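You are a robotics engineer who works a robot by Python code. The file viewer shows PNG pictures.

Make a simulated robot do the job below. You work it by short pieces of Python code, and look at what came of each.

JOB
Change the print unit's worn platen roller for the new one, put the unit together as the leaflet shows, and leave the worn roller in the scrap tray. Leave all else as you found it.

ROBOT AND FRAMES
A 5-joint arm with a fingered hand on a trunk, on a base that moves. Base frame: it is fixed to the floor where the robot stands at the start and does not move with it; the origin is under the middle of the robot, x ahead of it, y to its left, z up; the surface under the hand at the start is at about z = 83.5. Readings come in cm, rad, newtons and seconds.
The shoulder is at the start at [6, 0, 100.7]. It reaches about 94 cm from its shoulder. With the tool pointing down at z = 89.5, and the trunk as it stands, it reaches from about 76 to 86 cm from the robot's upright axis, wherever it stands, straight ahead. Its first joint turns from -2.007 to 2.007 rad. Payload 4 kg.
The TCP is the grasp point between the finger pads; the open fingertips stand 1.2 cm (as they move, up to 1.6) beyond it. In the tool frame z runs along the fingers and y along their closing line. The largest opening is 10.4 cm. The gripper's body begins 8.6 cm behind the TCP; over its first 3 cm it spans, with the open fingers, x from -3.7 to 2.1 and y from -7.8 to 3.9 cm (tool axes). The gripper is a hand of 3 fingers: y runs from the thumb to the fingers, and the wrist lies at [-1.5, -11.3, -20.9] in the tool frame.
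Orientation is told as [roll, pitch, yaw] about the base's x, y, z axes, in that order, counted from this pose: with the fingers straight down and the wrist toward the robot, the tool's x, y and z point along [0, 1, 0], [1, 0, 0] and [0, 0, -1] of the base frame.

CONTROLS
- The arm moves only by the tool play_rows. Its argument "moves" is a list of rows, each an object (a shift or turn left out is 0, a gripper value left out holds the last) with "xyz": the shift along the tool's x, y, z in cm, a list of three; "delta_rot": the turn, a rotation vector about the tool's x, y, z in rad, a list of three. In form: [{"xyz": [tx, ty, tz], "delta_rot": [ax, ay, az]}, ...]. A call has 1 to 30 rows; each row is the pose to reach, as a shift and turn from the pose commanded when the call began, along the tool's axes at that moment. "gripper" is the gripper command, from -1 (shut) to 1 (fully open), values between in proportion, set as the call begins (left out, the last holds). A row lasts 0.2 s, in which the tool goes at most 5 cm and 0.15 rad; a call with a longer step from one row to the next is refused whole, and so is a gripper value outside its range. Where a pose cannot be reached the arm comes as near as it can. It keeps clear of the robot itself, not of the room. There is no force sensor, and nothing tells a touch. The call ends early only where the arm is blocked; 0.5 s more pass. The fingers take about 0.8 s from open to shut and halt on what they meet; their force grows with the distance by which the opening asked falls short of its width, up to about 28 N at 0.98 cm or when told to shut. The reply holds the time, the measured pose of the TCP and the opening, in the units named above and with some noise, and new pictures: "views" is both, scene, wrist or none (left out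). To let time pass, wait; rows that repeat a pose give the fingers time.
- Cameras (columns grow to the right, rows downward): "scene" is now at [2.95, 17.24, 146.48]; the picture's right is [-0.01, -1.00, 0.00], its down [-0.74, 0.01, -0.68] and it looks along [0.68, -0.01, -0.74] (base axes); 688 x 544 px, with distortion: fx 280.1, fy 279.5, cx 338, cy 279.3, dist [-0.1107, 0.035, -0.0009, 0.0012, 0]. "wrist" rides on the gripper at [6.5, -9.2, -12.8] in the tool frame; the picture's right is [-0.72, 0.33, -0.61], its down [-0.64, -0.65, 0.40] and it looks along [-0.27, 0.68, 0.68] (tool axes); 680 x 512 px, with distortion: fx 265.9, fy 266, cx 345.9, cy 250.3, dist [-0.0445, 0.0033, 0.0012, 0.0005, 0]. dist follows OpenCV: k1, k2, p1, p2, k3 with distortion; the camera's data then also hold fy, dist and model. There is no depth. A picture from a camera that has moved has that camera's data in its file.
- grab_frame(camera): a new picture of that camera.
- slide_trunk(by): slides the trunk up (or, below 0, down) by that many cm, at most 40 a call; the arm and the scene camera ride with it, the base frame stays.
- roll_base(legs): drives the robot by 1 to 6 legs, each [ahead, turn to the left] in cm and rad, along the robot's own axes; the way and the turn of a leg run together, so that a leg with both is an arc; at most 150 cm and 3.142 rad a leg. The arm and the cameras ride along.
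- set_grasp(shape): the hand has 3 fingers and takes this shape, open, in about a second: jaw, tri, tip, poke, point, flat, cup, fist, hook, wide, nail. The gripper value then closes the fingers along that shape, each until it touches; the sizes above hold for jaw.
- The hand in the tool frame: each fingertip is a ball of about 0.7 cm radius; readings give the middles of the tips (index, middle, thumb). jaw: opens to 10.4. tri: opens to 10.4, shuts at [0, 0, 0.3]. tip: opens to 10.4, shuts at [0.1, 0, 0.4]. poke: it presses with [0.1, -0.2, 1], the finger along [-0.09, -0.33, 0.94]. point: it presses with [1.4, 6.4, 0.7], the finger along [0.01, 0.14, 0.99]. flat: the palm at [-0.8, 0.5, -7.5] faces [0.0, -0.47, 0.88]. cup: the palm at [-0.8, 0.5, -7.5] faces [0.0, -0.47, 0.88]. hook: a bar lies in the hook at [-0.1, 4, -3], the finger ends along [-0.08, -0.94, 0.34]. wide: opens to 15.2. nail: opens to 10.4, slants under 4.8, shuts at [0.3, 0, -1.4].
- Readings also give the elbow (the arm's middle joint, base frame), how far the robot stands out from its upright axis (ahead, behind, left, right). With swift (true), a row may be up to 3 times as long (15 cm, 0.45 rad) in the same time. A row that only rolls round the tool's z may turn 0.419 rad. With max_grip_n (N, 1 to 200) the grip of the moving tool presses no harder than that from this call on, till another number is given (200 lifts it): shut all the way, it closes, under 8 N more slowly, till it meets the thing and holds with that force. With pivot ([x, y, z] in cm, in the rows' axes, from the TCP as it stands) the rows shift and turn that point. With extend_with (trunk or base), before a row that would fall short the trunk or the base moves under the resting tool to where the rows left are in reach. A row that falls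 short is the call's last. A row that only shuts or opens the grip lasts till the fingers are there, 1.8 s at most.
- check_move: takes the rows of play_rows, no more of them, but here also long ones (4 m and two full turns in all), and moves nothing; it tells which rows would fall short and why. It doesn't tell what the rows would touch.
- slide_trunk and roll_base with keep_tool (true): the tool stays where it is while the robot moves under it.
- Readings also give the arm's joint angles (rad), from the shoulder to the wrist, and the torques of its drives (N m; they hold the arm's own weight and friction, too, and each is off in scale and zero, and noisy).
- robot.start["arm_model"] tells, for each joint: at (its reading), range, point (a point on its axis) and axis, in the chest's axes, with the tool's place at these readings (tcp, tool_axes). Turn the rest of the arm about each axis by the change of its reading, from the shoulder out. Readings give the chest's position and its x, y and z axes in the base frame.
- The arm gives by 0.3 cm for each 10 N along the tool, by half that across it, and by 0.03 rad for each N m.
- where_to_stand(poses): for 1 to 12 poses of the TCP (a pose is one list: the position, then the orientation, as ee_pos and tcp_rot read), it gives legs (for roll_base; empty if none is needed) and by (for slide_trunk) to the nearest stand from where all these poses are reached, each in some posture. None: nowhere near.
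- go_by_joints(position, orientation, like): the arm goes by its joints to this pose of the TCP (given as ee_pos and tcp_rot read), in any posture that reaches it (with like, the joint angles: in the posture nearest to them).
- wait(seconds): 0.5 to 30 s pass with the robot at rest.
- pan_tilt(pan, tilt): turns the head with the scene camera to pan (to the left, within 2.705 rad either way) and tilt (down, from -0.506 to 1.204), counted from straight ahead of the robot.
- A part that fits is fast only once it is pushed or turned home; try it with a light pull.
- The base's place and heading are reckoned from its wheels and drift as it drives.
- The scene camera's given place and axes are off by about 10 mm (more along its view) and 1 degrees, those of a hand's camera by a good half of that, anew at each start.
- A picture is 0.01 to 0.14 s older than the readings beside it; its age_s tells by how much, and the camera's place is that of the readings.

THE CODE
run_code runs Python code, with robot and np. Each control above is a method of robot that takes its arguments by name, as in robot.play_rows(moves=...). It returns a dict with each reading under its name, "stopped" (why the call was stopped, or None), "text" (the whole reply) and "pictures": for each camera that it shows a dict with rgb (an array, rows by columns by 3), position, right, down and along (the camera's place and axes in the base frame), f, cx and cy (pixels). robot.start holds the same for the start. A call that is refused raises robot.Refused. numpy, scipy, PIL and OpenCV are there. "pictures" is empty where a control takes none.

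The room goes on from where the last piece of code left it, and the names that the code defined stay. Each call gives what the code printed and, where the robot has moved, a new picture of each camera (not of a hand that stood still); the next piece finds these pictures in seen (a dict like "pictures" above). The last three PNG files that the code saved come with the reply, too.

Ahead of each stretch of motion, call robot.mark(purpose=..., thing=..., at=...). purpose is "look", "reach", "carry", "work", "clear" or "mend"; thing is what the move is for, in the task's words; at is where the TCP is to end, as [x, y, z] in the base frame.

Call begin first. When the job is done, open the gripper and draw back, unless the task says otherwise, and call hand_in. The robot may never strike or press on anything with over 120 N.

Request:
begin()

```text
The code runs in /workdir/runs/start0.
time: 0.0
ee_pos: [17.96, 36.71, 101.86]
tcp_rot: [0.008, -0.001, 1.205]
grip_width: 10.35
shape: jaw
fingertips: [[0.64, 5.8, 0.35], [-1.09, 5.92, 0.4], [0.04, -5.92, 0.19]]
joint angles: [-1.215, -0.307, 0.0, 2.306, 0.0, 0.497, 0.012]
joint torques: [0.27, -2.79, -0.04, -7.35, -0.05, -0.45, -0.03]
elbow: [3.81, -6.28, 134.23]
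trunk travel left (down, up): [-52.0, 47.0]
robot x, y, heading: [0.12, -0.0, -0.001]
stands out: [28.6, 28.6, 43.7, 32.6]
chest position: [0.09, -0.04, 100.57]
chest axes: [[1.0, 0.0, 0.0], [0.0, 1.0, -0.0001], [0.0, 0.0001, 1.0]]
head pan, tilt: [-0.007, 0.826]
at 0 s; pictures: scene, wrist
```

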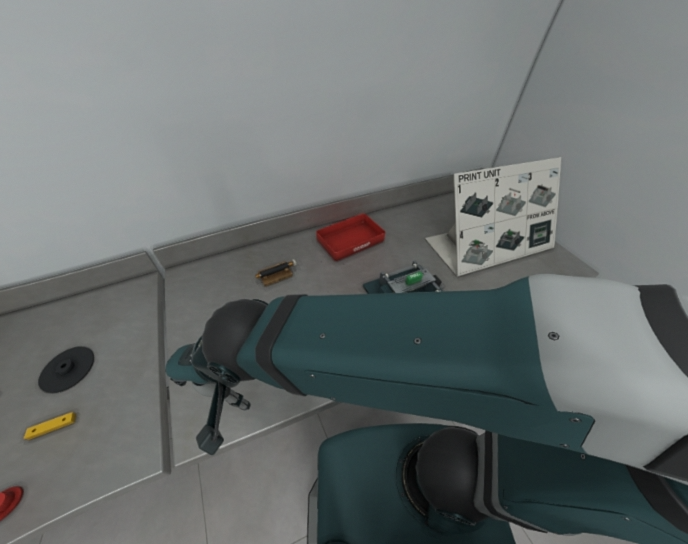

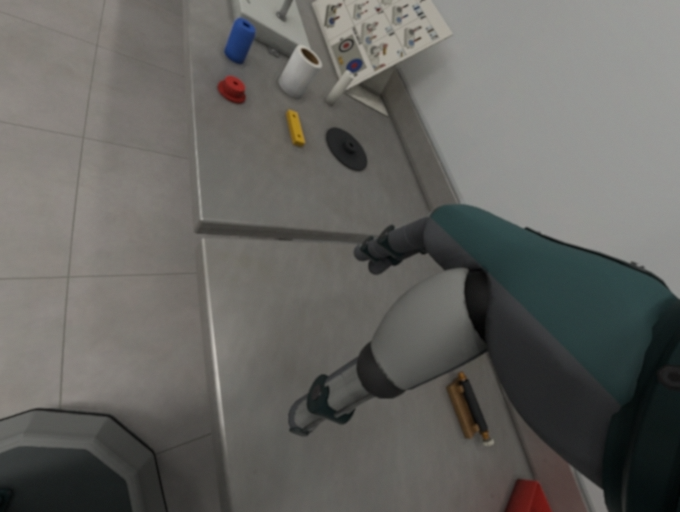

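```python
import cv2, json
from PIL import Image
s=robot.start
print({k:(v if k not in('pictures','text') else None) for k,v in s.items()})
p=s['pictures']['scene']
print({k:v for k,v in p.items() if k!='rgb'})
def crop(rgb,x0,y0,x1,y1,k,name):
    im=cv2.resize(rgb[y0:y1,x0:x1],None,fx=k,fy=k,interpolation=cv2.INTER_CUBIC)
    Image.fromarray(im).save(name)
crop(p['rgb'],440,145,580,285,7,'a.png')
crop(p['rgb'],240,200,460,310,5,'b.png')
```

```text
{'stopped': None, 'text': None, 'time': 0.0, 'ee_pos': [17.96, 36.71, 101.86], 'tcp_rot': [0.008, -0.001, 1.205], 'grip_width': 10.35, 'shape': 'jaw', 'fingertips': [[0.64, 5.8, 0.35], [-1.09, 5.92, 0.4], [0.04, -5.92, 0.19]], 'joint angles': [-1.215, -0.307, 0.0, 2.306, 0.0, 0.497, 0.012], 'joint torques': [0.27, -2.79, -0.04, -7.35, -0.05, -0.45, -0.03], 'elbow': [3.81, -6.28, 134.23], 'trunk travel left (down, up)': [-52.0, 47.0], 'robot x, y, heading': [0.12, -0.0, -0.001], 'stands out': [28.6, 28.6, 43.7, 32.6], 'chest position': [0.09, -0.04, 100.57], 'chest axes': [[1.0, 0.0, 0.0], [0.0, 1.0, -0.0001], [0.0, 0.0001, 1.0]], 'head pan, tilt': [-0.007, 0.826], 'pictures': None, 'arm_model': {'at': [-1.21562, -0.30735, 0.0, 2.30558, 0.0, 0.49759, 0.01274], 'range': [[-1.95477, 1.95477], [-0.31416, 2.70526], [0.0, 0.0], [0.03491, 2.56563], [0.0, 0.0], [-2.00713, 2.00713], [-3.00197, 3.00197]], 'point': [[6.0, -0.01, -9.99], [6.0, -0.01, 0.01], [4.93, -2.9, 9.71], [3.67, -6.3, 33.48], [7.8, 4.83, 32.18], [15.43, 25.41, 22.18], [16.9, 29.36, 16.59]], 'axis': [[0.0, 0.0001, -1.0], [-0.9376, 0.3478, 0.0001], [0.0, 0.0, 0.0], [-0.9376, 0.3478, 0.0001], [0.0, 0.0, 0.0], [-0.9376, 0.3478, 0.0001], [0.2093, 0.5643, -0.7986]], 'slides': [False, False, False, False, False, False, False], 'tcp': [17.93, 36.61, 1.28], 'tool_axes': [[-0.9339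, 0.3574, 0.0077], [0.3574, 0.934, 0.0001], [-0.0072, 0.0028, -1.0]]}}
{'position': array([  2.95,  17.24, 146.48]), 'right': array([-7.4e-03, -1.0e+00,  1.0e-04]), 'down': array([-0.7354,  0.0053, -0.6777]), 'along': array([ 0.6776, -0.0051, -0.7354]), 'f': 280.1, 'cx': 338.0, 'cy': 279.3, 'fy': 279.5, 'dist': array([-0.1107,  0.035 , -0.0009,  0.0012,  0.    ]), 'model': 'radial', 'age_s': 0.033}
at 0 s; pictures: a.png, b.png
```

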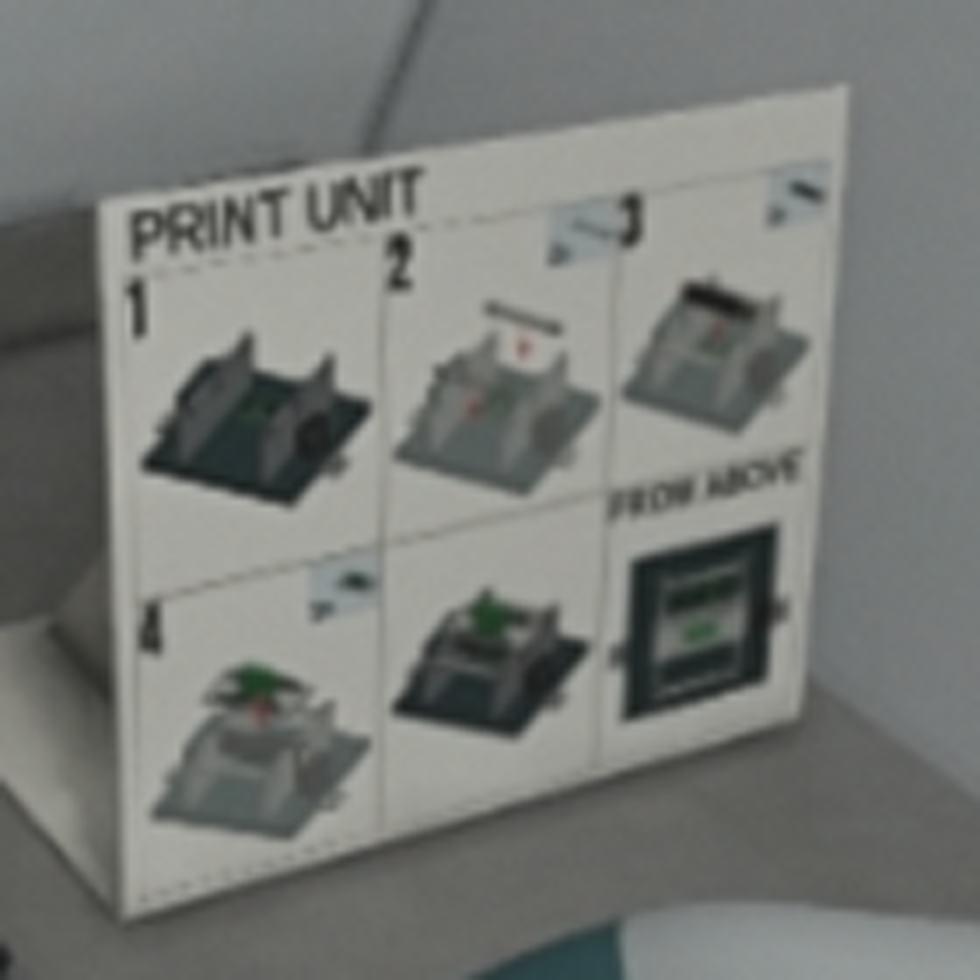

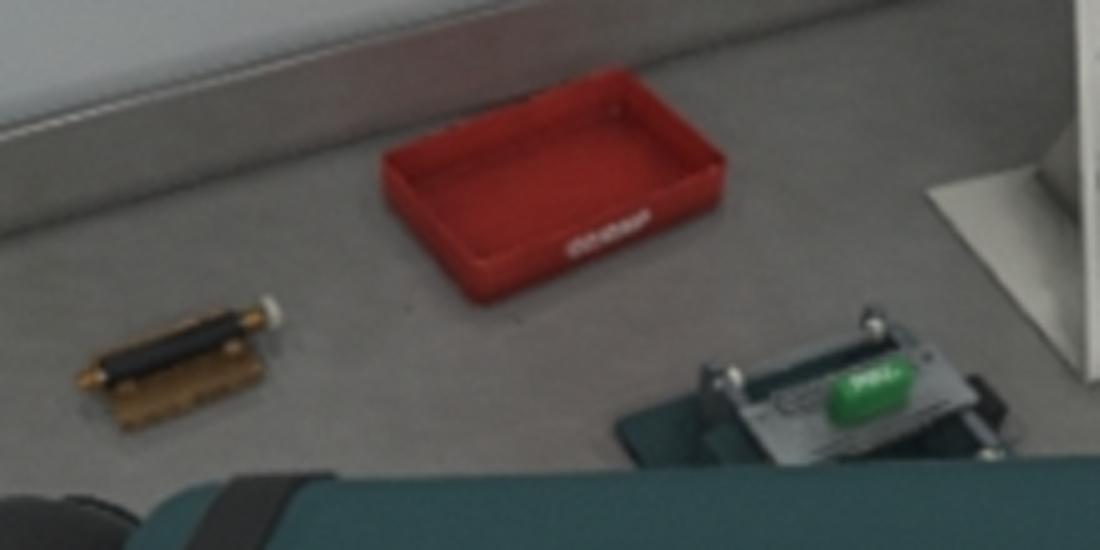

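```python
from scipy.spatial.transform import Rotation as Rot
np.set_printoptions(precision=3,suppress=True)
def Kof(p): return np.array([[p['f'],0,p['cx']],[0,p.get('fy',p['f']),p['cy']],[0,0,1.]])
def Rof(p): return np.array([p['right'],p['down'],p['along']],float).T
def ray(p,u,v):
    n=cv2.undistortPointsIter(np.array([[[u,v]]],float),Kof(p),np.array(p['dist'],float),None,None,(3,100,1e-9))[0,0]
    d=Rof(p)@np.array([n[0],n[1],1]); return np.array(p['position'],float),d/np.linalg.norm(d)
def onz(p,u,v,z):
    o,d=ray(p,u,v); return o+d*(z-o[2])/d[2]
def proj(p,P):
    P=np.atleast_2d(np.array(P,float)); c=(P-np.array(p['position']))@Rof(p)
    return cv2.projectPoints(c,np.zeros(3),np.zeros(3),Kof(p),np.array(p['dist'],float))[0][:,0]
for n,(u,v,z) in dict(newL=(257,276,86),newR=(295,262,86),stand=(276,277,83.5),tray1=(317,232,86.5),tray2=(364,214,86.5),tray3=(385,232,86.5),tray4=(336,252,86.5),tray4b=(336,261,83.5),unitcorner=(363,285,84),knob=(414,278,90),leafL=(458,276,83.5),leafR=(555,247,83.5),edge1=(172,470,83.5),edge2=(335,402,83.5),back1=(165,268,83.5),back2=(450,194,83.5),rcorner=(598,273,83.5)).items():
    print(n,onz(p,u,v,z))
def stack(cam,n=12):
    fr=[robot.grab_frame(camera=cam) for i in range(n)]
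    ps=[f['pictures'][cam] for f in fr]
    q=dict(ps[-1]); q['rgb']=np.clip(np.mean([x['rgb'].astype(float) for x in ps],0),0,255).astype(np.uint8)
    for k in('position','right','down','along'): q[k]=np.mean([x[k] for x in ps],0)
    return q
S0=stack('scene')
crop(S0['rgb'],440,145,580,285,7,'a.png')
crop(S0['rgb'],240,200,460,310,5,'b.png')
print(robot.start['text'])
```

```text
newL [60.193 41.104 86.   ]
newR [66.138 30.205 86.   ]
stand [62.087 36.016 83.5  ]
tray1 [80.598 23.94  86.5  ]
tray2 [91.423  6.862 86.5  ]
tray3 [80.473  0.345 86.5  ]
tray4 [70.136 17.378 86.5  ]
tray4b [69.102 17.395 83.5  ]
unitcorner [58.15   9.376 84.   ]
knob [55.321 -4.233 90.   ]
leafL [ 62.1   -20.994  83.5  ]
leafR [ 76.403 -62.546  83.5  ]
edge1 [ 9.98  49.932 83.5  ]
edge2 [24.003 17.753 83.5  ]
back1 [66.461 74.209 83.5  ]
back2 [111.828 -32.912  83.5  ]
rcorner [ 63.12  -70.786  83.5  ]
time: 0.0
ee_pos: [17.96, 36.71, 101.86]
tcp_rot: [0.008, -0.001, 1.205]
grip_width: 10.35
shape: jaw
fingertips: [[0.64, 5.8, 0.35], [-1.09, 5.92, 0.4], [0.04, -5.92, 0.19]]
joint angles: [-1.215, -0.307, 0.0, 2.306, 0.0, 0.497, 0.012]
joint torques: [0.27, -2.79, -0.04, -7.35, -0.05, -0.45, -0.03]
elbow: [3.81, -6.28, 134.23]
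trunk travel left (down, up): [-52.0, 47.0]
robot x, y, heading: [0.12, -0.0, -0.001]
stands out: [28.6, 28.6, 43.7, 32.6]
chest position: [0.09, -0.04, 100.57]
chest axes: [[1.0, 0.0, 0.0], [0.0, 1.0, -0.0001], [0.0, 0.0001, 1.0]]
head pan, tilt: [-0.007, 0.826]
at 0 s; pictures: a.png, b.png
```

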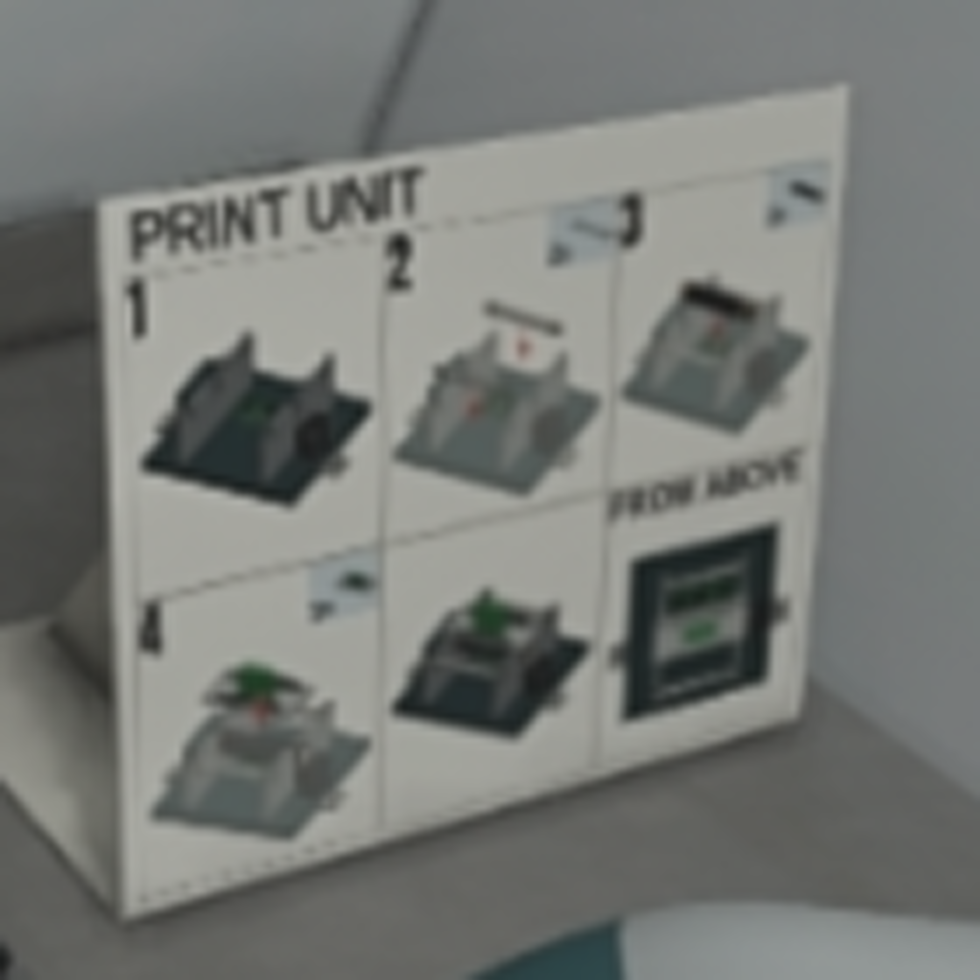

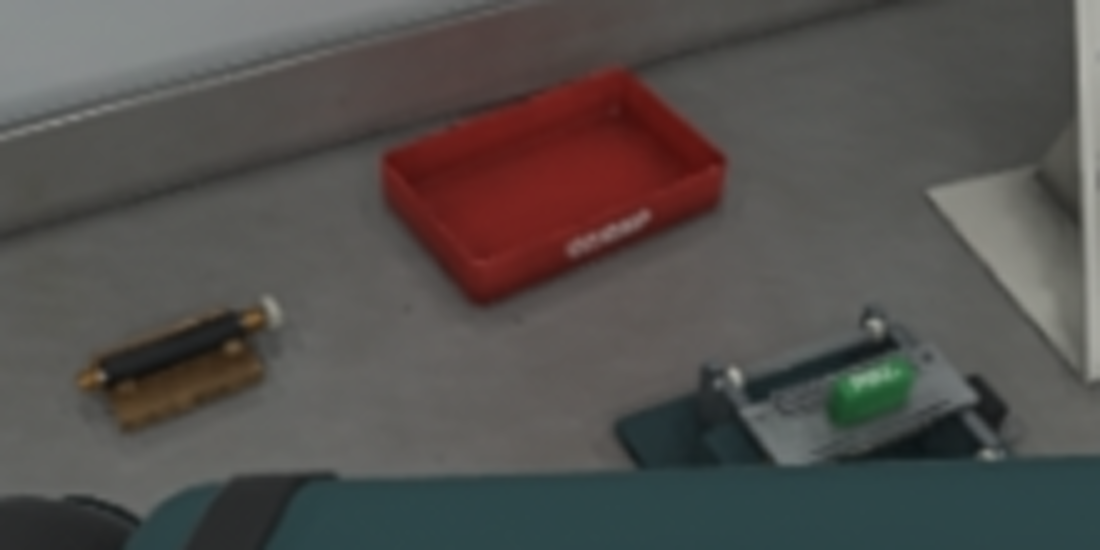

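```python
AM=s['arm_model']
q0=np.array(AM['at']); PT=np.array(AM['point']); AX=np.array(AM['axis']); RG=np.array(AM['range'])
def ortho(M):
    U,_,Vt=np.linalg.svd(M); return U@Vt
T0=np.eye(4); T0[:3,:3]=ortho(np.array(AM['tool_axes']).T); T0[:3,3]=AM['tcp']
def fk(q):
    T=np.eye(4)
    for i in range(7):
        if np.linalg.norm(AX[i])<.5: continue
        R=Rot.from_rotvec(AX[i]/np.linalg.norm(AX[i])*(q[i]-q0[i])).as_matrix()
        M=np.eye(4); M[:3,:3]=R; M[:3,3]=PT[i]-R@PT[i]; T=T@M
    return T@T0
R00=np.array([[0,1,0],[1,0,0],[0,0,-1.]]).T
def rpy2R(r): return Rot.from_euler('xyz',r).as_matrix()@R00
def R2rpy(R): return Rot.from_matrix(R@R00.T).as_euler('xyz')
print(rpy2R(s['tcp_rot']).T, T0[:3,:3].T)
print(fk([0,-.307,0,2.3056,0,.4976,0]), R2rpy(fk([0,-.307,0,2.3056,0,.4976,0])[:3,:3]))
def topview(p,z,x0,x1,y0,y1,k):
    xs=np.arange(x1,x0,-1/k); ys=np.arange(y1,y0,-1/k)
    X,Y=np.meshgrid(xs,ys,indexing='ij'); P=np.stack([X.ravel(),Y.ravel(),np.full(X.size,z)],1)
    uv=proj(p,P); c=(P-p['position'])@Rof(p); bad=(c[:,2]<=0)|(np.hypot(c[:,0],c[:,1])>2.0*c[:,2]); uv[bad]=-10
    uv=uv.reshape(X.shape+(2,)).astype(np.float32)
    return cv2.remap(p['rgb'],uv[...,0],uv[...,1],cv2.INTER_CUBIC)
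Image.fromarray(topview(S0,83.5,-10,120,-80,90,6)).save('a.png')
Image.fromarray(topview(S0,90,44,70,-20,14,30)).save('b.png')
W0=stack('wrist',4)
print({k:v for k,v in W0.items() if k!='rgb'})
for z in(20,30):
    print([onz(W0,u,v,z)[:2] for u,v in[(0,420),(35,408),(108,415),(155,455),(167,510)]])
print([onz(W0,u,v,83.5)[:2] for u,v in[(186,10),(198,225),(203,240),(228,505),(360,240)]])
```

```text
[[-0.934  0.358  0.008]
 [ 0.358  0.934  0.001]
 [-0.007  0.004 -1.   ]] [[-0.934  0.357  0.008]
 [ 0.357  0.934  0.   ]
 [-0.007  0.003 -1.   ]]
[[ 0.     1.    -0.    44.468]
 [ 1.    -0.     0.     1.494]
 [ 0.    -0.    -1.     1.25 ]
 [ 0.     0.     0.     1.   ]] [ 0.  0. -0.]
{'position': array([  8.57,  30.24, 114.93]), 'right': array([0.793, 0.046, 0.608]), 'down': array([ 0.362, -0.838, -0.408]), 'along': array([ 0.49 ,  0.543, -0.681]), 'f': 265.9, 'cx': 345.9, 'cy': 250.3, 'fy': 266.0, 'dist': array([-0.044,  0.003,  0.001,  0.001,  0.   ]), 'model': 'radial', 'age_s': 0.038}
[array([-11.769,  24.62 ]), array([-7.122, 27.425]), array([ 7.118, 27.339]), array([20.418, 19.395]), array([26.855,  8.109])]
[array([-9.626, 25.212]), array([-5.469, 27.721]), array([ 7.271, 27.645]), array([19.17 , 20.537]), array([24.929, 10.44 ])]
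[array([-8.245, 91.369]), array([ 8.799, 49.339]), array([ 9.948, 47.635]), array([19.628, 22.935]), array([34.288, 58.944])]
at 0 s; pictures: a.png, b.png
```

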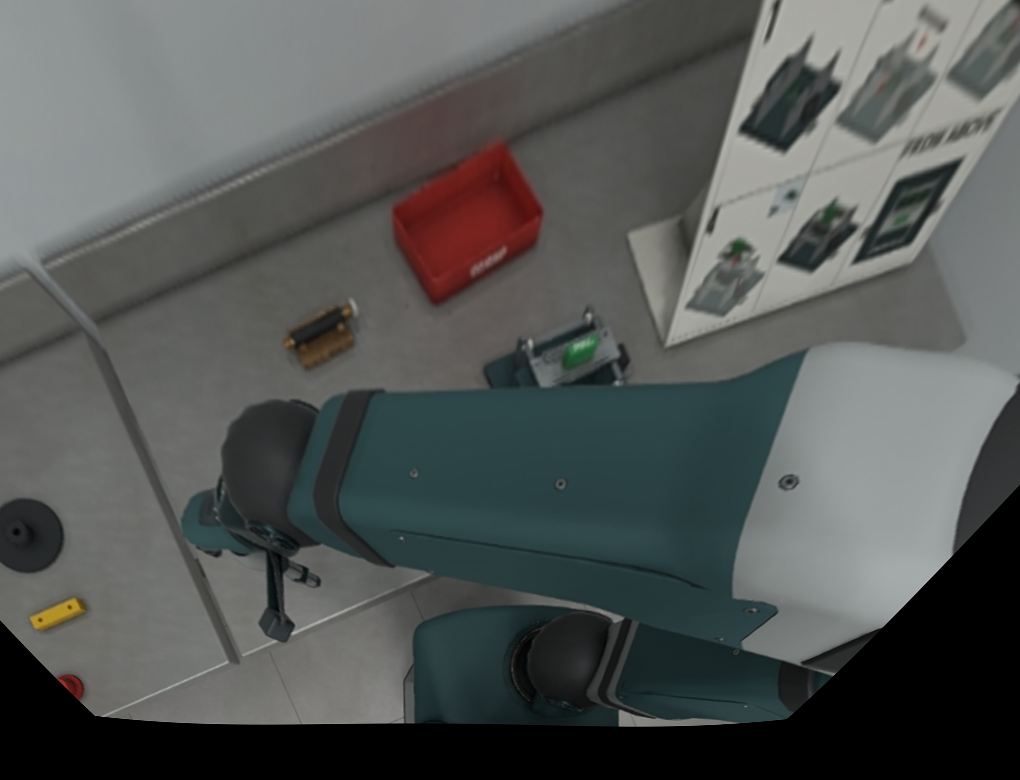

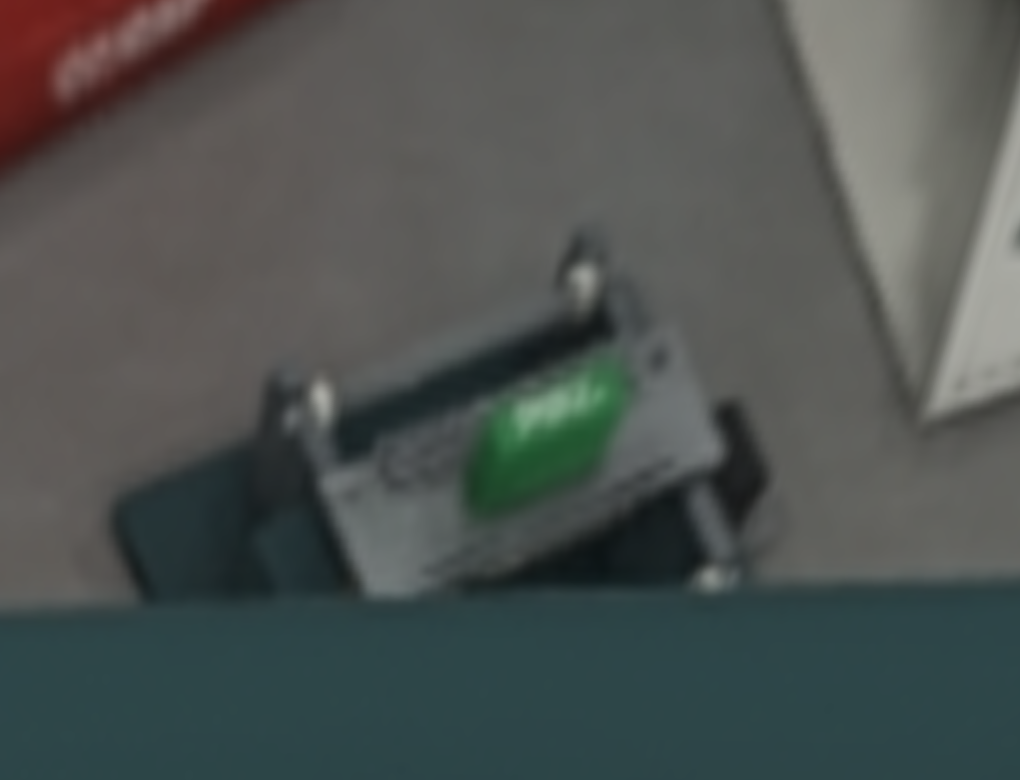

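```python
from scipy.optimize import least_squares
idx=[0,1,3,5,6]
def ik(Tc,qi=None,wr=30):
    qi=np.array(q0 if qi is None else qi,float)
    def f(x):
        q=np.zeros(7); q[idx]=x; T=fk(q)
        return np.r_[T[:3,3]-Tc[:3,3],wr*Rot.from_matrix(T[:3,:3]@Tc[:3,:3].T).as_rotvec()]
    r=least_squares(f,np.clip(qi[idx],RG[idx,0]+1e-4,RG[idx,1]-1e-4),bounds=(RG[idx,0],RG[idx,1]))
    q=np.zeros(7); q[idx]=r.x; return q,np.linalg.norm(r.fun)
def mkT(R,p):
    T=np.eye(4);T[:3,:3]=R;T[:3,3]=p;return T
for dz in (1,-5,-10,-15,-20,-25):
    out=[]
    for d in (35,40,45,50,55,60,65,70,75,78):
        q,e=ik(mkT(R00,[6+d,1.494,dz]),[0,.3,0,1.8,0,.5,0])
        out.append(f"{d}:{e:.1f}({q[1]:.2f},{q[3]:.2f},{q[5]:.2f})")
    print(dz,' '.join(out))
for d in (47,55,65):
    print(d,robot.where_to_stand(poses=[[6+d,1.494,88,0,0,0],[6+d,1.494,100,0,0,0]]))
```

```text
1 35:2.6(-0.31,2.33,0.52) 40:0.0(-0.26,2.27,0.48) 45:0.0(-0.11,2.13,0.47) 50:0.0(0.04,1.98,0.48) 55:0.0(0.18,1.81,0.51) 60:0.0(0.32,1.62,0.56) 65:0.0(0.47,1.40,0.63) 70:0.0(0.63,1.13,0.73) 75:0.0(0.86,0.75,0.89) 78:0.3(1.14,0.21,1.13)
-5 35:0.4(-0.31,2.51,0.31) 40:0.0(-0.17,2.38,0.29) 45:0.0(-0.02,2.23,0.29) 50:0.0(0.11,2.07,0.31) 55:0.0(0.24,1.90,0.35) 60:0.0(0.38,1.71,0.41) 65:0.0(0.52,1.50,0.48) 70:0.0(0.67,1.24,0.58) 75:0.0(0.86,0.91,0.72) 78:0.0(1.03,0.60,0.87)
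-10 35:0.7(-0.20,2.57,0.14) 40:0.0(-0.06,2.45,0.11) 45:0.0(0.07,2.29,0.13) 50:0.0(0.20,2.13,0.17) 55:0.0(0.32,1.96,0.22) 60:0.0(0.44,1.77,0.29) 65:0.0(0.57,1.55,0.37) 70:0.0(0.72,1.31,0.47) 75:0.0(0.89,0.99,0.61) 78:0.0(1.04,0.73,0.73)
-15 35:2.0(-0.02,2.57,-0.01) 40:0.0(0.07,2.49,-0.07) 45:0.0(0.19,2.33,-0.03) 50:0.0(0.30,2.17,0.03) 55:0.0(0.41,1.99,0.09) 60:0.0(0.53,1.80,0.17) 65:0.0(0.65,1.59,0.26) 70:0.0(0.78,1.35,0.37) 75:0.0(0.95,1.04,0.51) 78:0.0(1.08,0.79,0.63)
-20 35:2.6(0.17,2.57,-0.19) 40:0.0(0.23,2.51,-0.25) 45:0.0(0.33,2.35,-0.18) 50:0.0(0.42,2.18,-0.11) 55:0.0(0.52,2.01,-0.03) 60:0.0(0.62,1.81,0.06) 65:0.0(0.73,1.60,0.16) 70:0.0(0.86,1.36,0.28) 75:0.0(1.01,1.06,0.42) 78:0.0(1.14,0.82,0.54)
-25 35:2.5(0.38,2.57,-0.40) 40:0.0(0.41,2.50,-0.42) 45:0.0(0.48,2.34,-0.33) 50:0.0(0.55,2.18,-0.23) 55:0.0(0.64,2.00,-0.14) 60:0.0(0.73,1.81,-0.04) 65:0.0(0.83,1.60,0.07) 70:0.0(0.95,1.35,0.20) 75:0.0(1.10,1.05,0.35) 78:0.0(1.22,0.81,0.47)
47 {'stopped': None, 'text': 'legs: []\nby: 0.0', 'legs': [], 'by': 0.0, 'pictures': {}}
55 {'stopped': None, 'text': 'legs: []\nby: 0.0', 'legs': [], 'by': 0.0, 'pictures': {}}
65 {'stopped': None, 'text': 'legs: []\nby: 10.0', 'legs': [], 'by': 10.0, 'pictures': {}}
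at 0 s; pictures: scene, wrist
```

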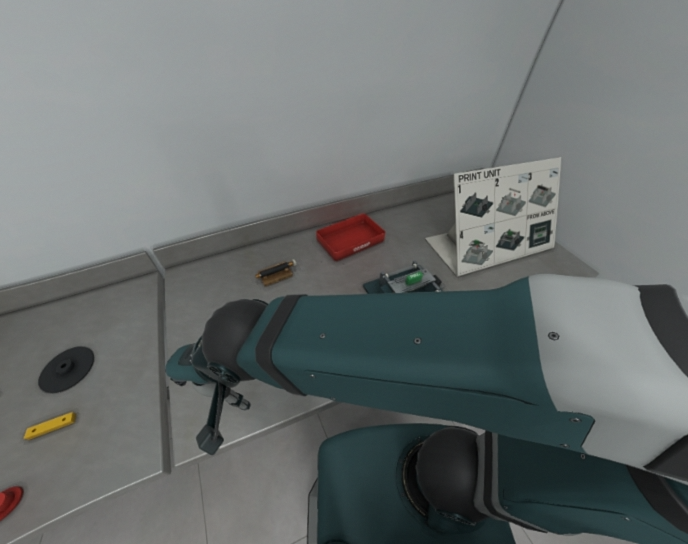

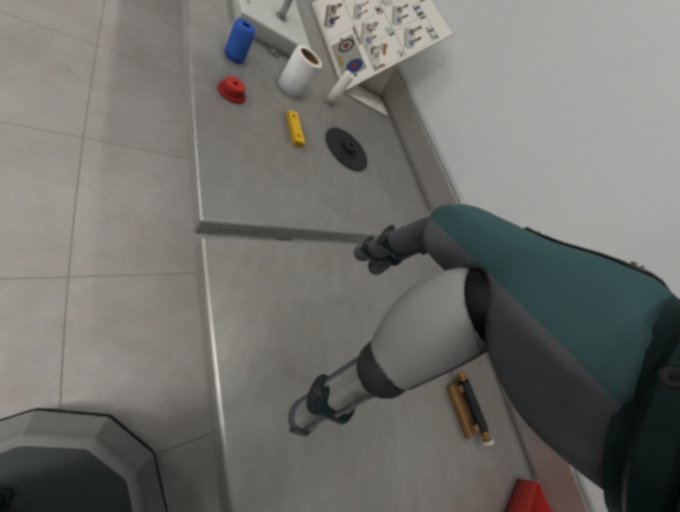

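```python
robot.mark(purpose="reach",thing="print unit's head (green PULL grip)",at=[41,-1.6,101.9])
r=robot.roll_base(legs=[[0,-1.156]])
print(r['text'])
S1=stack('scene',6); W1=stack('wrist',6)
Image.fromarray(cv2.resize(W1['rgb'],None,fx=2,fy=2,interpolation=cv2.INTER_CUBIC)).save('a.png')
```

```text
time: 3.3
ee_pos: [40.81, -0.05, 101.84]
tcp_rot: [0.008, -0.001, 0.087]
grip_width: 10.35
shape: jaw
fingertips: [[0.64, 5.8, 0.35], [-1.09, 5.92, 0.4], [0.04, -5.92, 0.19]]
joint angles: [-1.216, -0.309, 0.0, 2.307, 0.0, 0.497, 0.014]
joint torques: [0.27, -3.1, -0.15, -6.96, -0.04, -0.48, -0.03]
elbow: [-4.13, -6.01, 134.47]
trunk travel left (down, up): [-52.0, 47.0]
robot x, y, heading: [0.21, -0.2, -1.115]
stands out: [28.6, 28.6, 43.6, 32.6]
chest position: [0.1, -0.04, 100.57]
chest axes: [[0.4374, -0.8992, 0.0001], [0.8992, 0.4374, -0.0001], [0.0001, 0.0001, 1.0]]
head pan, tilt: [-0.007, 0.826]
at 3 s; pictures: scene, wrist, a.png
```

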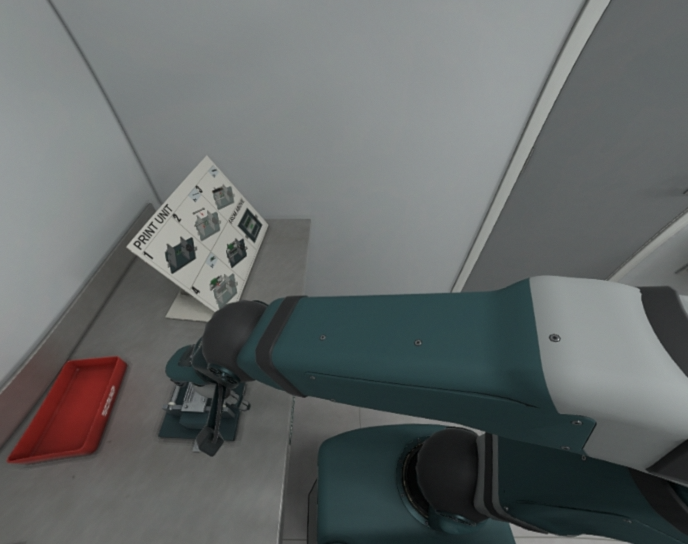

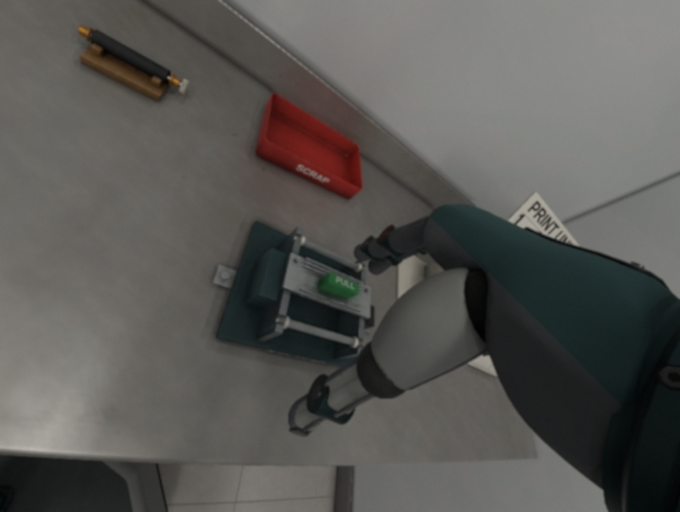

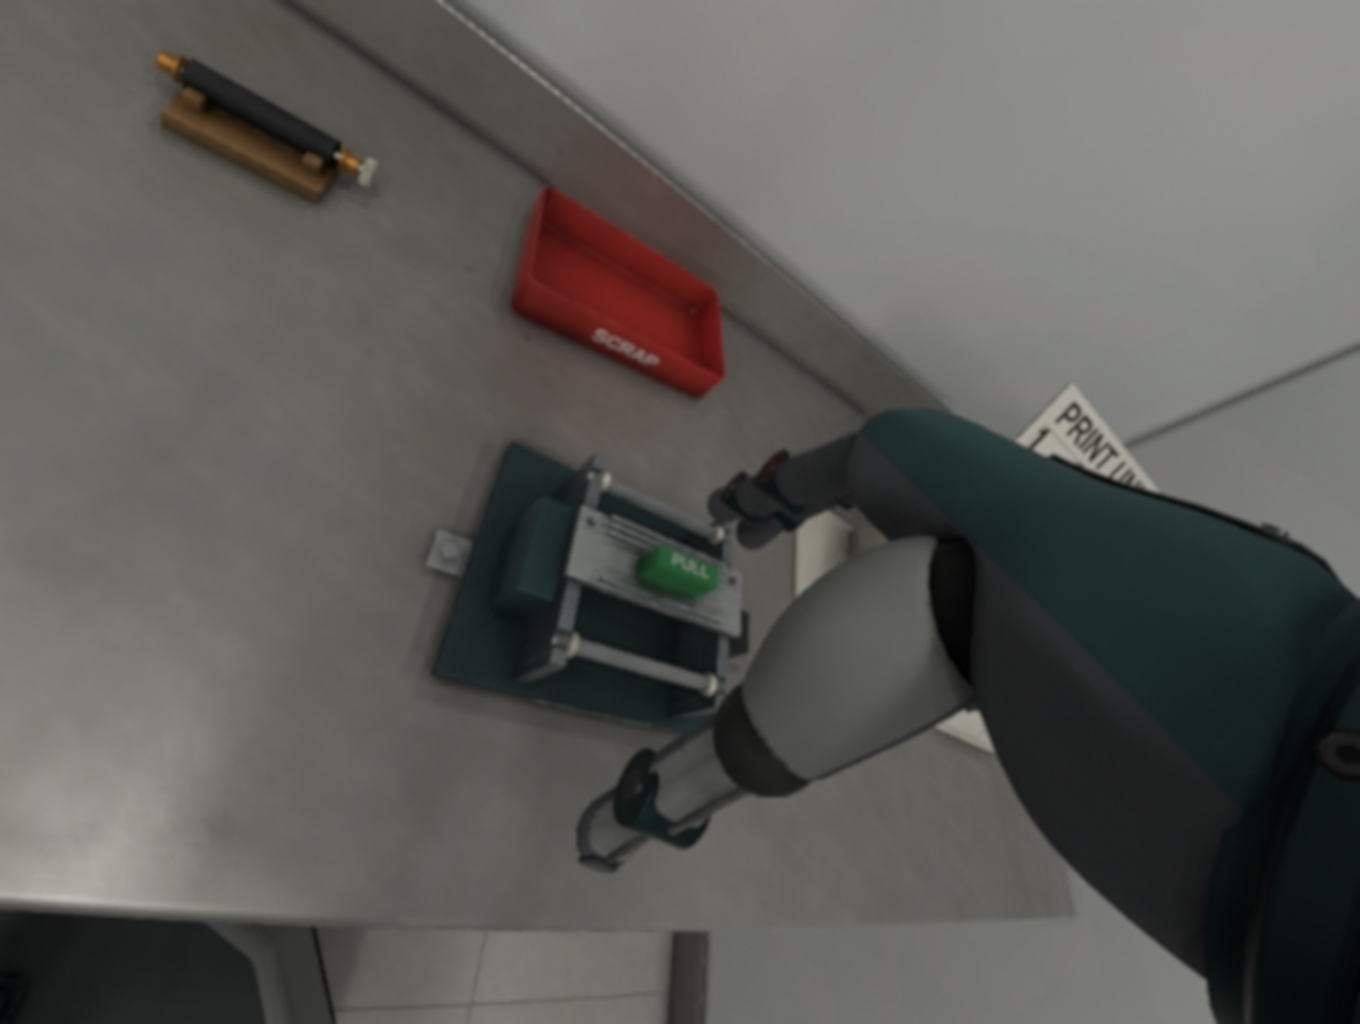

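```python
def tri(obs):
    A=np.zeros((3,3));b=np.zeros(3)
    for p,u,v in obs:
        o,d=ray(p,u,v);M=np.eye(3)-np.outer(d,d);A+=M;b+=M@o
    X=np.linalg.solve(A,b)
    return X,[np.round(proj(p,X)[0]-[u,v],1) for p,u,v in obs]
crop(W1['rgb'],200,210,390,375,6,'a.png')
crop(S1['rgb'],145,370,265,465,8,'b.png')
def rect(p,quad,W=1200,H=850):
    n=cv2.undistortPointsIter(np.array(quad,float)[:,None],Kof(p),np.array(p['dist'],float),None,None,(3,100,1e-9))[:,0]
    Hm=cv2.getPerspectiveTransform(np.float32([[0,0],[W,0],[W,H],[0,H]]),n.astype(np.float32))
    X,Y=np.meshgrid(np.arange(W),np.arange(H)); P=np.stack([X.ravel(),Y.ravel(),np.ones(X.size)],1)@Hm.T
    P=P/P[:,2:]
    uv=cv2.projectPoints(P,np.zeros(3),np.zeros(3),Kof(p),np.array(p['dist'],float))[0][:,0].reshape(H,W,2).astype(np.float32)
    return cv2.remap(p['rgb'],uv[...,0],uv[...,1],cv2.INTER_LANCZOS4)
Image.fromarray(rect(S1,[(127,247),(207,155),(269,224),(229,322)])).save('c.png')
print({k:v for k,v in S1.items() if k!='rgb'})
print({k:v for k,v in W1.items() if k!='rgb'})
```

```text
{'position': array([ 16.79,   4.89, 146.48]), 'right': array([-0.902, -0.431,  0.   ]), 'down': array([-0.317,  0.664, -0.678]), 'along': array([ 0.292, -0.612, -0.735]), 'f': 280.1, 'cx': 338.0, 'cy': 279.3, 'fy': 279.5, 'dist': array([-0.111,  0.035, -0.001,  0.001,  0.   ]), 'model': 'radial', 'age_s': 0.041}
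{'position': array([ 31.01,   5.39, 114.79]), 'right': array([ 0.389, -0.693,  0.608]), 'down': array([-0.593, -0.693, -0.41 ]), 'along': array([ 0.705, -0.201, -0.68 ]), 'f': 265.9, 'cx': 345.9, 'cy': 250.3, 'fy': 266.0, 'dist': array([-0.044,  0.003,  0.001,  0.001,  0.   ]), 'model': 'radial', 'age_s': 0.046}
at 3 s; pictures: a.png, b.png, c.png
```

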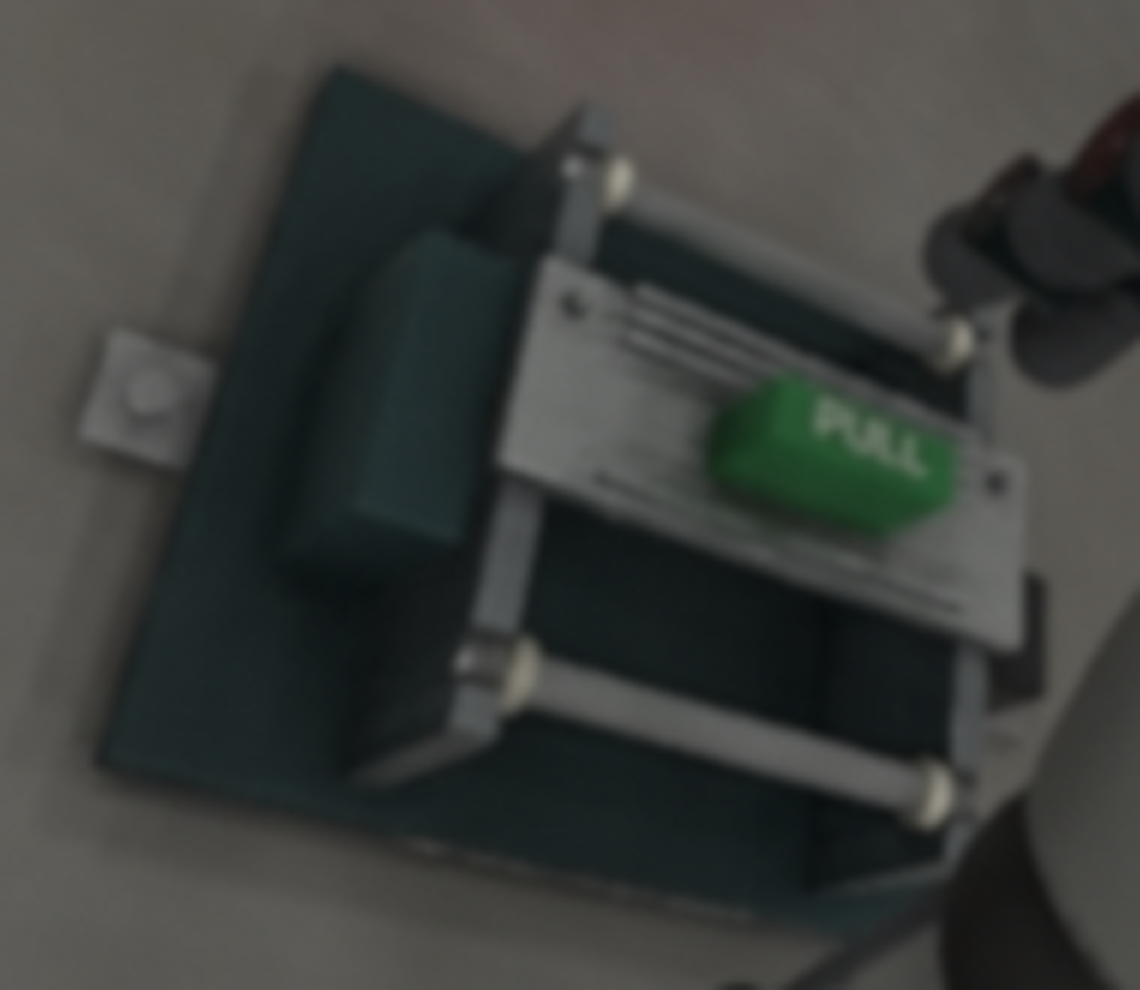

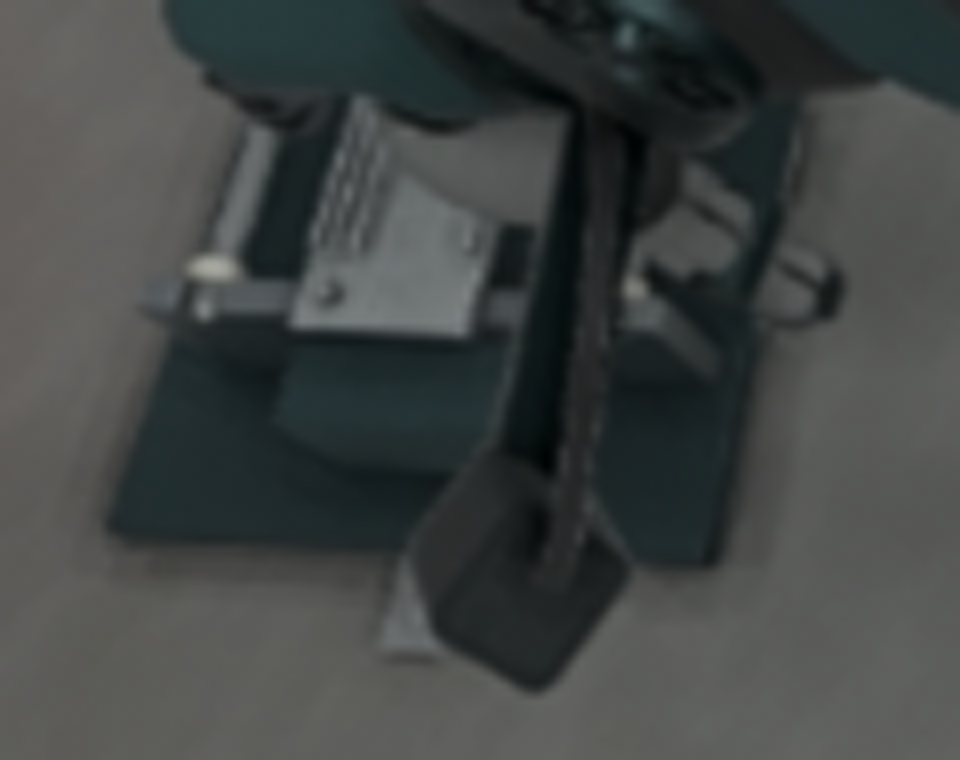

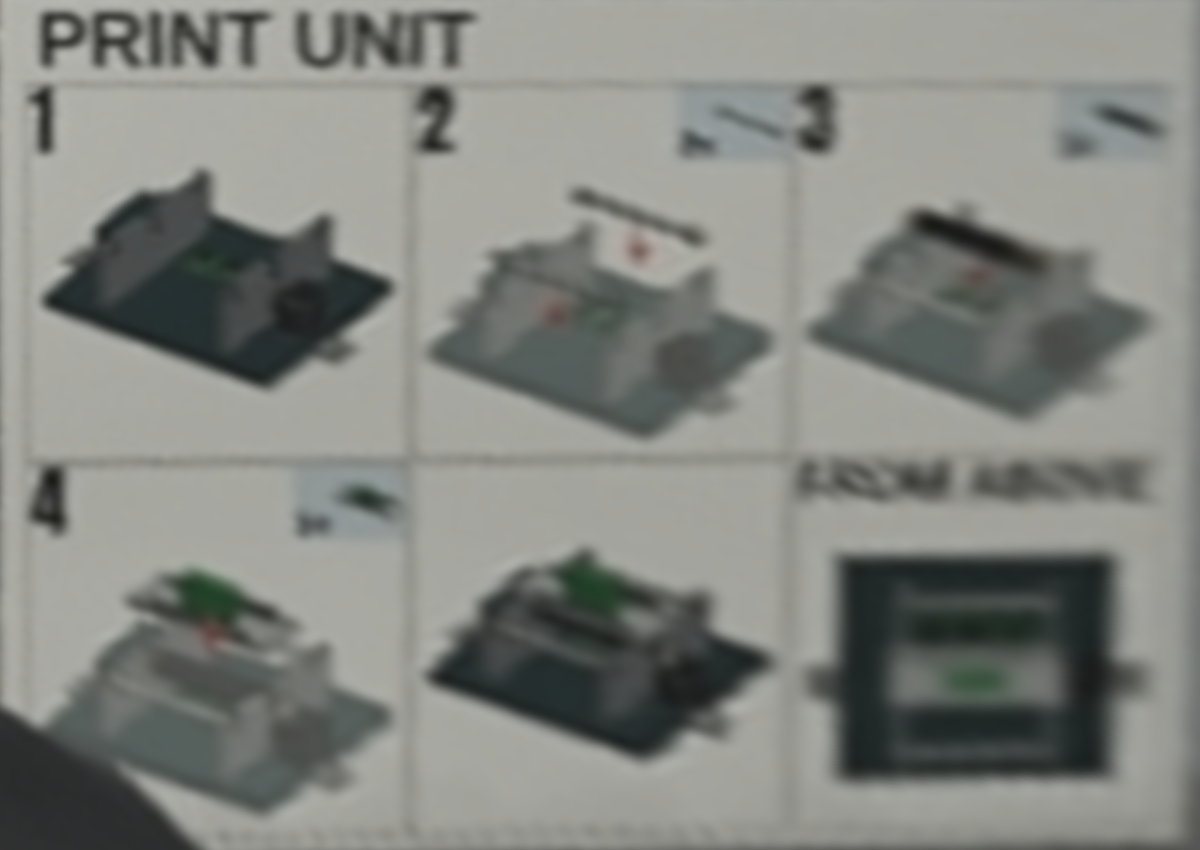

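```python
A=lambda x,y:(W1,200+(x+.5)/6-.5,210+(y+.5)/6-.5)
B=lambda x,y:(S1,145+(x+.5)/8-.5,370+(y+.5)/8-.5)
C=lambda x,y:(S0,240+(x+.5)/5-.5,200+(y+.5)/5-.5)
pts=dict(
 baseBL=[A(335,66),B(108,525),C(615,425)],
 baseFL=[A(98,760),B(718,562)],
 collarBL=[A(617,182),B(213,268),C(733,378)],
 collarBR=[A(955,340),C(875,325)],
 collarFR=[A(935,795),C(990,455)],
 plateBL=[A(545,255),B(291,325),C(742,410)],
 plateFL=[A(497,462),B(473,335)],
 plateBR=[A(1025,460),C(930,343)],
 plateFR=[A(1022,648),C(978,400)],
 holeL=[A(573,303),B(330,293)],
 holeR=[A(995,482),C(928,355)],
 pull=[A(868,438),C(872,378)])
h=0.415; E=np.array([[np.cos(h),np.sin(h),0],[-np.sin(h),np.cos(h),0],[0,0,1]])
for k,o in pts.items():
    X,e=tri(o); print(k,E@X,e)
for k,a,z in [('baseBL',A(335,66),84.7),('baseFL',A(98,760),84.7),('cBL',A(617,182),90),('cBR',A(955,340),90),('cFL',A(518,675),90),('cFR',A(935,795),90),('pBL',A(545,255),91),('pFL',A(497,462),91),('pBR',A(1025,460),91),('pFR',A(1022,648),91)]:
    print(k,E@onz(*a,z))
print('edge',[E@onz(W1,u,v,83.5) for u,v in[(0,453),(300,462),(535,457)]])
```

```text
baseBL [ 53.694 -13.223  86.5  ] [array([ 7.7, -9.4]), array([1. , 1.8]), array([1.3, 4.3])]
baseFL [ 34.886 -11.544  95.884] [array([7.6, 2.2]), array([-0.8,  3.2])]
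collarBL [ 51.406 -18.843  90.047] [array([ 8. , -9.5]), array([1.2, 0.9]), array([0.6, 4.7])]
collarBR [-31.693  56.135 197.887] [array([-2.7,  1.8]), array([ 1.1, -5.4])]
collarFR [ 35.66  -19.646 101.004] [array([13.6,  0.3]), array([-3.2,  3. ])]
plateBL [ 46.967 -16.508  93.135] [array([  9.9, -11.9]), array([1.3, 2.5]), array([1.4, 4.6])]
plateFL [ 48.159 -20.51   80.554] [array([ 1.2, -4.6]), array([3.2, 0.2])]
plateBR [ 41.038 -20.798 101.368] [array([14.3, -9.5]), array([-1.3,  6. ])]
plateFR [ 38.185 -21.161 100.848] [array([13.6, -3.8]), array([-2.5,  4.2])]
holeL [ 54.704 -22.428  77.792] [array([-0.7, -2.8]), array([ 2.1, -0.9])]
holeR [ 34.541 -13.063 110.143] [array([ 41.1, -13.1]), array([-3.5,  6.4])]
pull [ 16.971   7.209 136.214] [array([-1. , -0.6]), array([-2.6,  0.6])]
baseBL [ 53.093 -13.026  84.7  ]
baseFL [ 37.483 -13.094  84.7  ]
cBL [ 49.516 -18.057  90.   ]
cBR [ 49.601 -27.021  90.   ]
cFL [ 39.203 -18.13   90.   ]
cFR [ 39.3   -27.183  90.   ]
pBL [ 46.501 -16.537  91.   ]
pFL [ 42.253 -16.544  91.   ]
pBR [ 46.672 -28.379  91.   ]
pFR [ 42.399 -28.443  91.   ]
edge [array([26.645, -1.962, 83.5  ]), array([ 27.174, -25.682,  83.5  ]), array([ 27.929, -84.465,  83.5  ])]
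at 3 s; pictures: none, as the robot has not moved
```

```python
g=robot.grab_frame(camera='wrist'); print(g.keys()); print(g['text'])
def Tof(r): return mkT(rpy2R(r['tcp_rot']),r['ee_pos'])
def chest(r): return mkT(ortho(np.array(r['chest axes']).T),r['chest position'])
LAT=1.494
def down(Cm,xyz,pitch=0.):
    """exactly reachable pose: fingers down (pitched outward by pitch), wrist roll 0"""
    sh=(Cm@[6,0,0,1])[:3]; d=np.array(xyz,float)-sh
    yaw=np.arctan2(d[1],d[0])-np.arcsin(LAT/np.hypot(d[0],d[1]))
    return mkT(Rot.from_euler('yz',[-pitch,yaw]).as_matrix()@R00,xyz)
def rows_of(Tfrom,Ts):
    out=[]
    for T in Ts:
        D=np.linalg.inv(Tfrom)@T
        out.append(dict(xyz=[float(x) for x in D[:3,3]],delta_rot=[float(x) for x in Rot.from_matrix(D[:3,:3]).as_rotvec()]))
    return out
def ease(n): 
    t=np.arange(1,n+1)/n; return 0.5*t+0.5*(3*t*t-2*t**3)
CH=chest(r); CMD=Tof(r)
sh=(CH@[6,0,0,1])[:3]; print(E@sh)
hh=0.424
tgt=sh+42*np.array([np.cos(hh),np.sin(hh),0])+LAT*np.array([-np.sin(hh),np.cos(hh),0]); tgt[2]=103
Ts=[down(CH,CMD[:3,3]+(tgt-CMD[:3,3])*t) for t in ease(5)]
print(tgt,robot.check_move(moves=rows_of(CMD,Ts))['text'])
```

```text
dict_keys(['stopped', 'text', 'taken', 'pictures'])
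taken
[  0.302  -6.073 100.57 ]
[ 40.391  13.205 103.   ] every row is in reach
fingertips at the last pose, as now bent (base frame): [[45.3, 16.1, 102.8], [46.1, 14.6, 102.7], [34.9, 10.7, 102.9]]
at 3 s; pictures: scene, wrist
```

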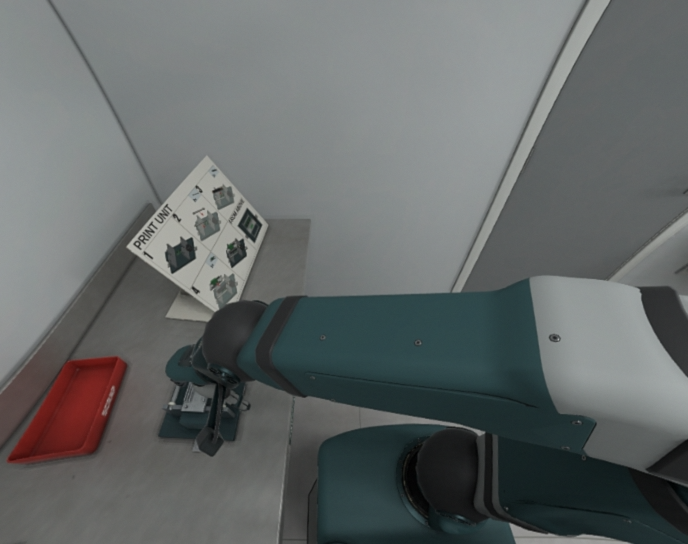

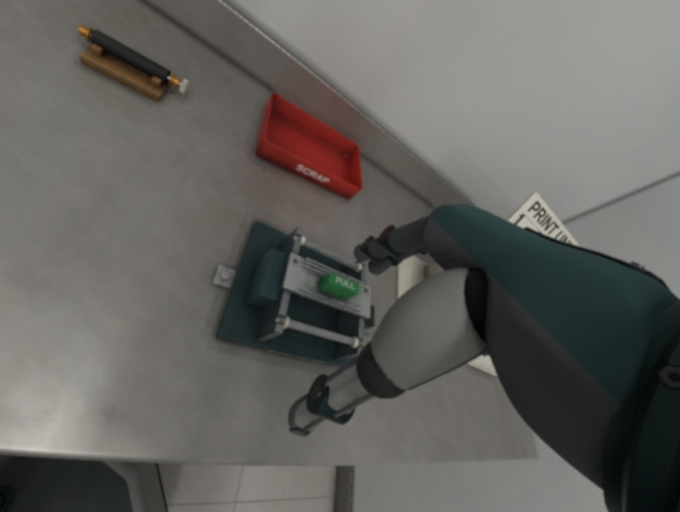

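```python
def play(Ts,**kw):
    global CMD,last
    last=robot.play_rows(moves=rows_of(CMD,Ts),**kw)
    CMD=Ts[-1].copy()
    M=Tof(last)
    print('stopped',last['stopped'],'| pos',E@M[:3,3],'rot',last['tcp_rot'],'| err(tool)',(np.linalg.inv(CMD)@M)[:3,3],Rot.from_matrix(CMD[:3,:3].T@M[:3,:3]).as_rotvec(),'| w',last['grip_width'],'| tq',last['joint torques'],'| chest z',last['chest position'][2])
    if last['stopped']: print(last['text'])
    return last
robot.mark(purpose="reach",thing="print unit's head (green PULL grip)",at=[float(x) for x in tgt])
r=play(Ts,gripper=-0.1)
print(r['text'])
S2=stack('scene',6); W2=stack('wrist',10); r2=r
crop(W2['rgb'],260,250,480,440,5,'a.png')
crop(S2['rgb'],145,360,265,465,8,'b.png')
```

```text
stopped None | pos [ 42.329  -4.4   103.08 ] rot [-0.001, -0.001, 0.423] | err(tool) [-0.2    0.041 -0.08 ] [-0.001 -0.001  0.001] | w 4.69 | tq [-0.44, -4.3, -0.12, -7.24, -0.02, -0.5, 0.02] | chest z 100.57
time: 4.7
ee_pos: [40.51, 13.04, 103.08]
tcp_rot: [-0.001, -0.001, 0.423]
grip_width: 4.69
shape: jaw
fingertips: [[0.62, 2.87, 0.41], [-1.09, 3.11, 0.33], [0.07, -3.16, 0.3]]
joint angles: [-1.538, -0.209, 0.0, 2.187, 0.0, 0.517, -0.002]
joint torques: [-0.44, -4.3, -0.12, -7.24, -0.02, -0.5, 0.02]
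elbow: [-0.43, -6.91, 134.97]
joints allow a turn about the tool's z of: [0.0, 0.0]
trunk travel left (down, up): [-52.0, 47.0]
robot x, y, heading: [0.21, -0.2, -1.114]
stands out: [28.6, 28.6, 48.5, 32.6]
chest position: [0.09, -0.05, 100.57]
chest axes: [[0.4385, -0.8987, 0.0], [0.8987, 0.4385, 0.0], [0.0, 0.0, 1.0]]
head pan, tilt: [-0.007, 0.826]
at 5 s; pictures: scene, wrist, a.png, b.png
```

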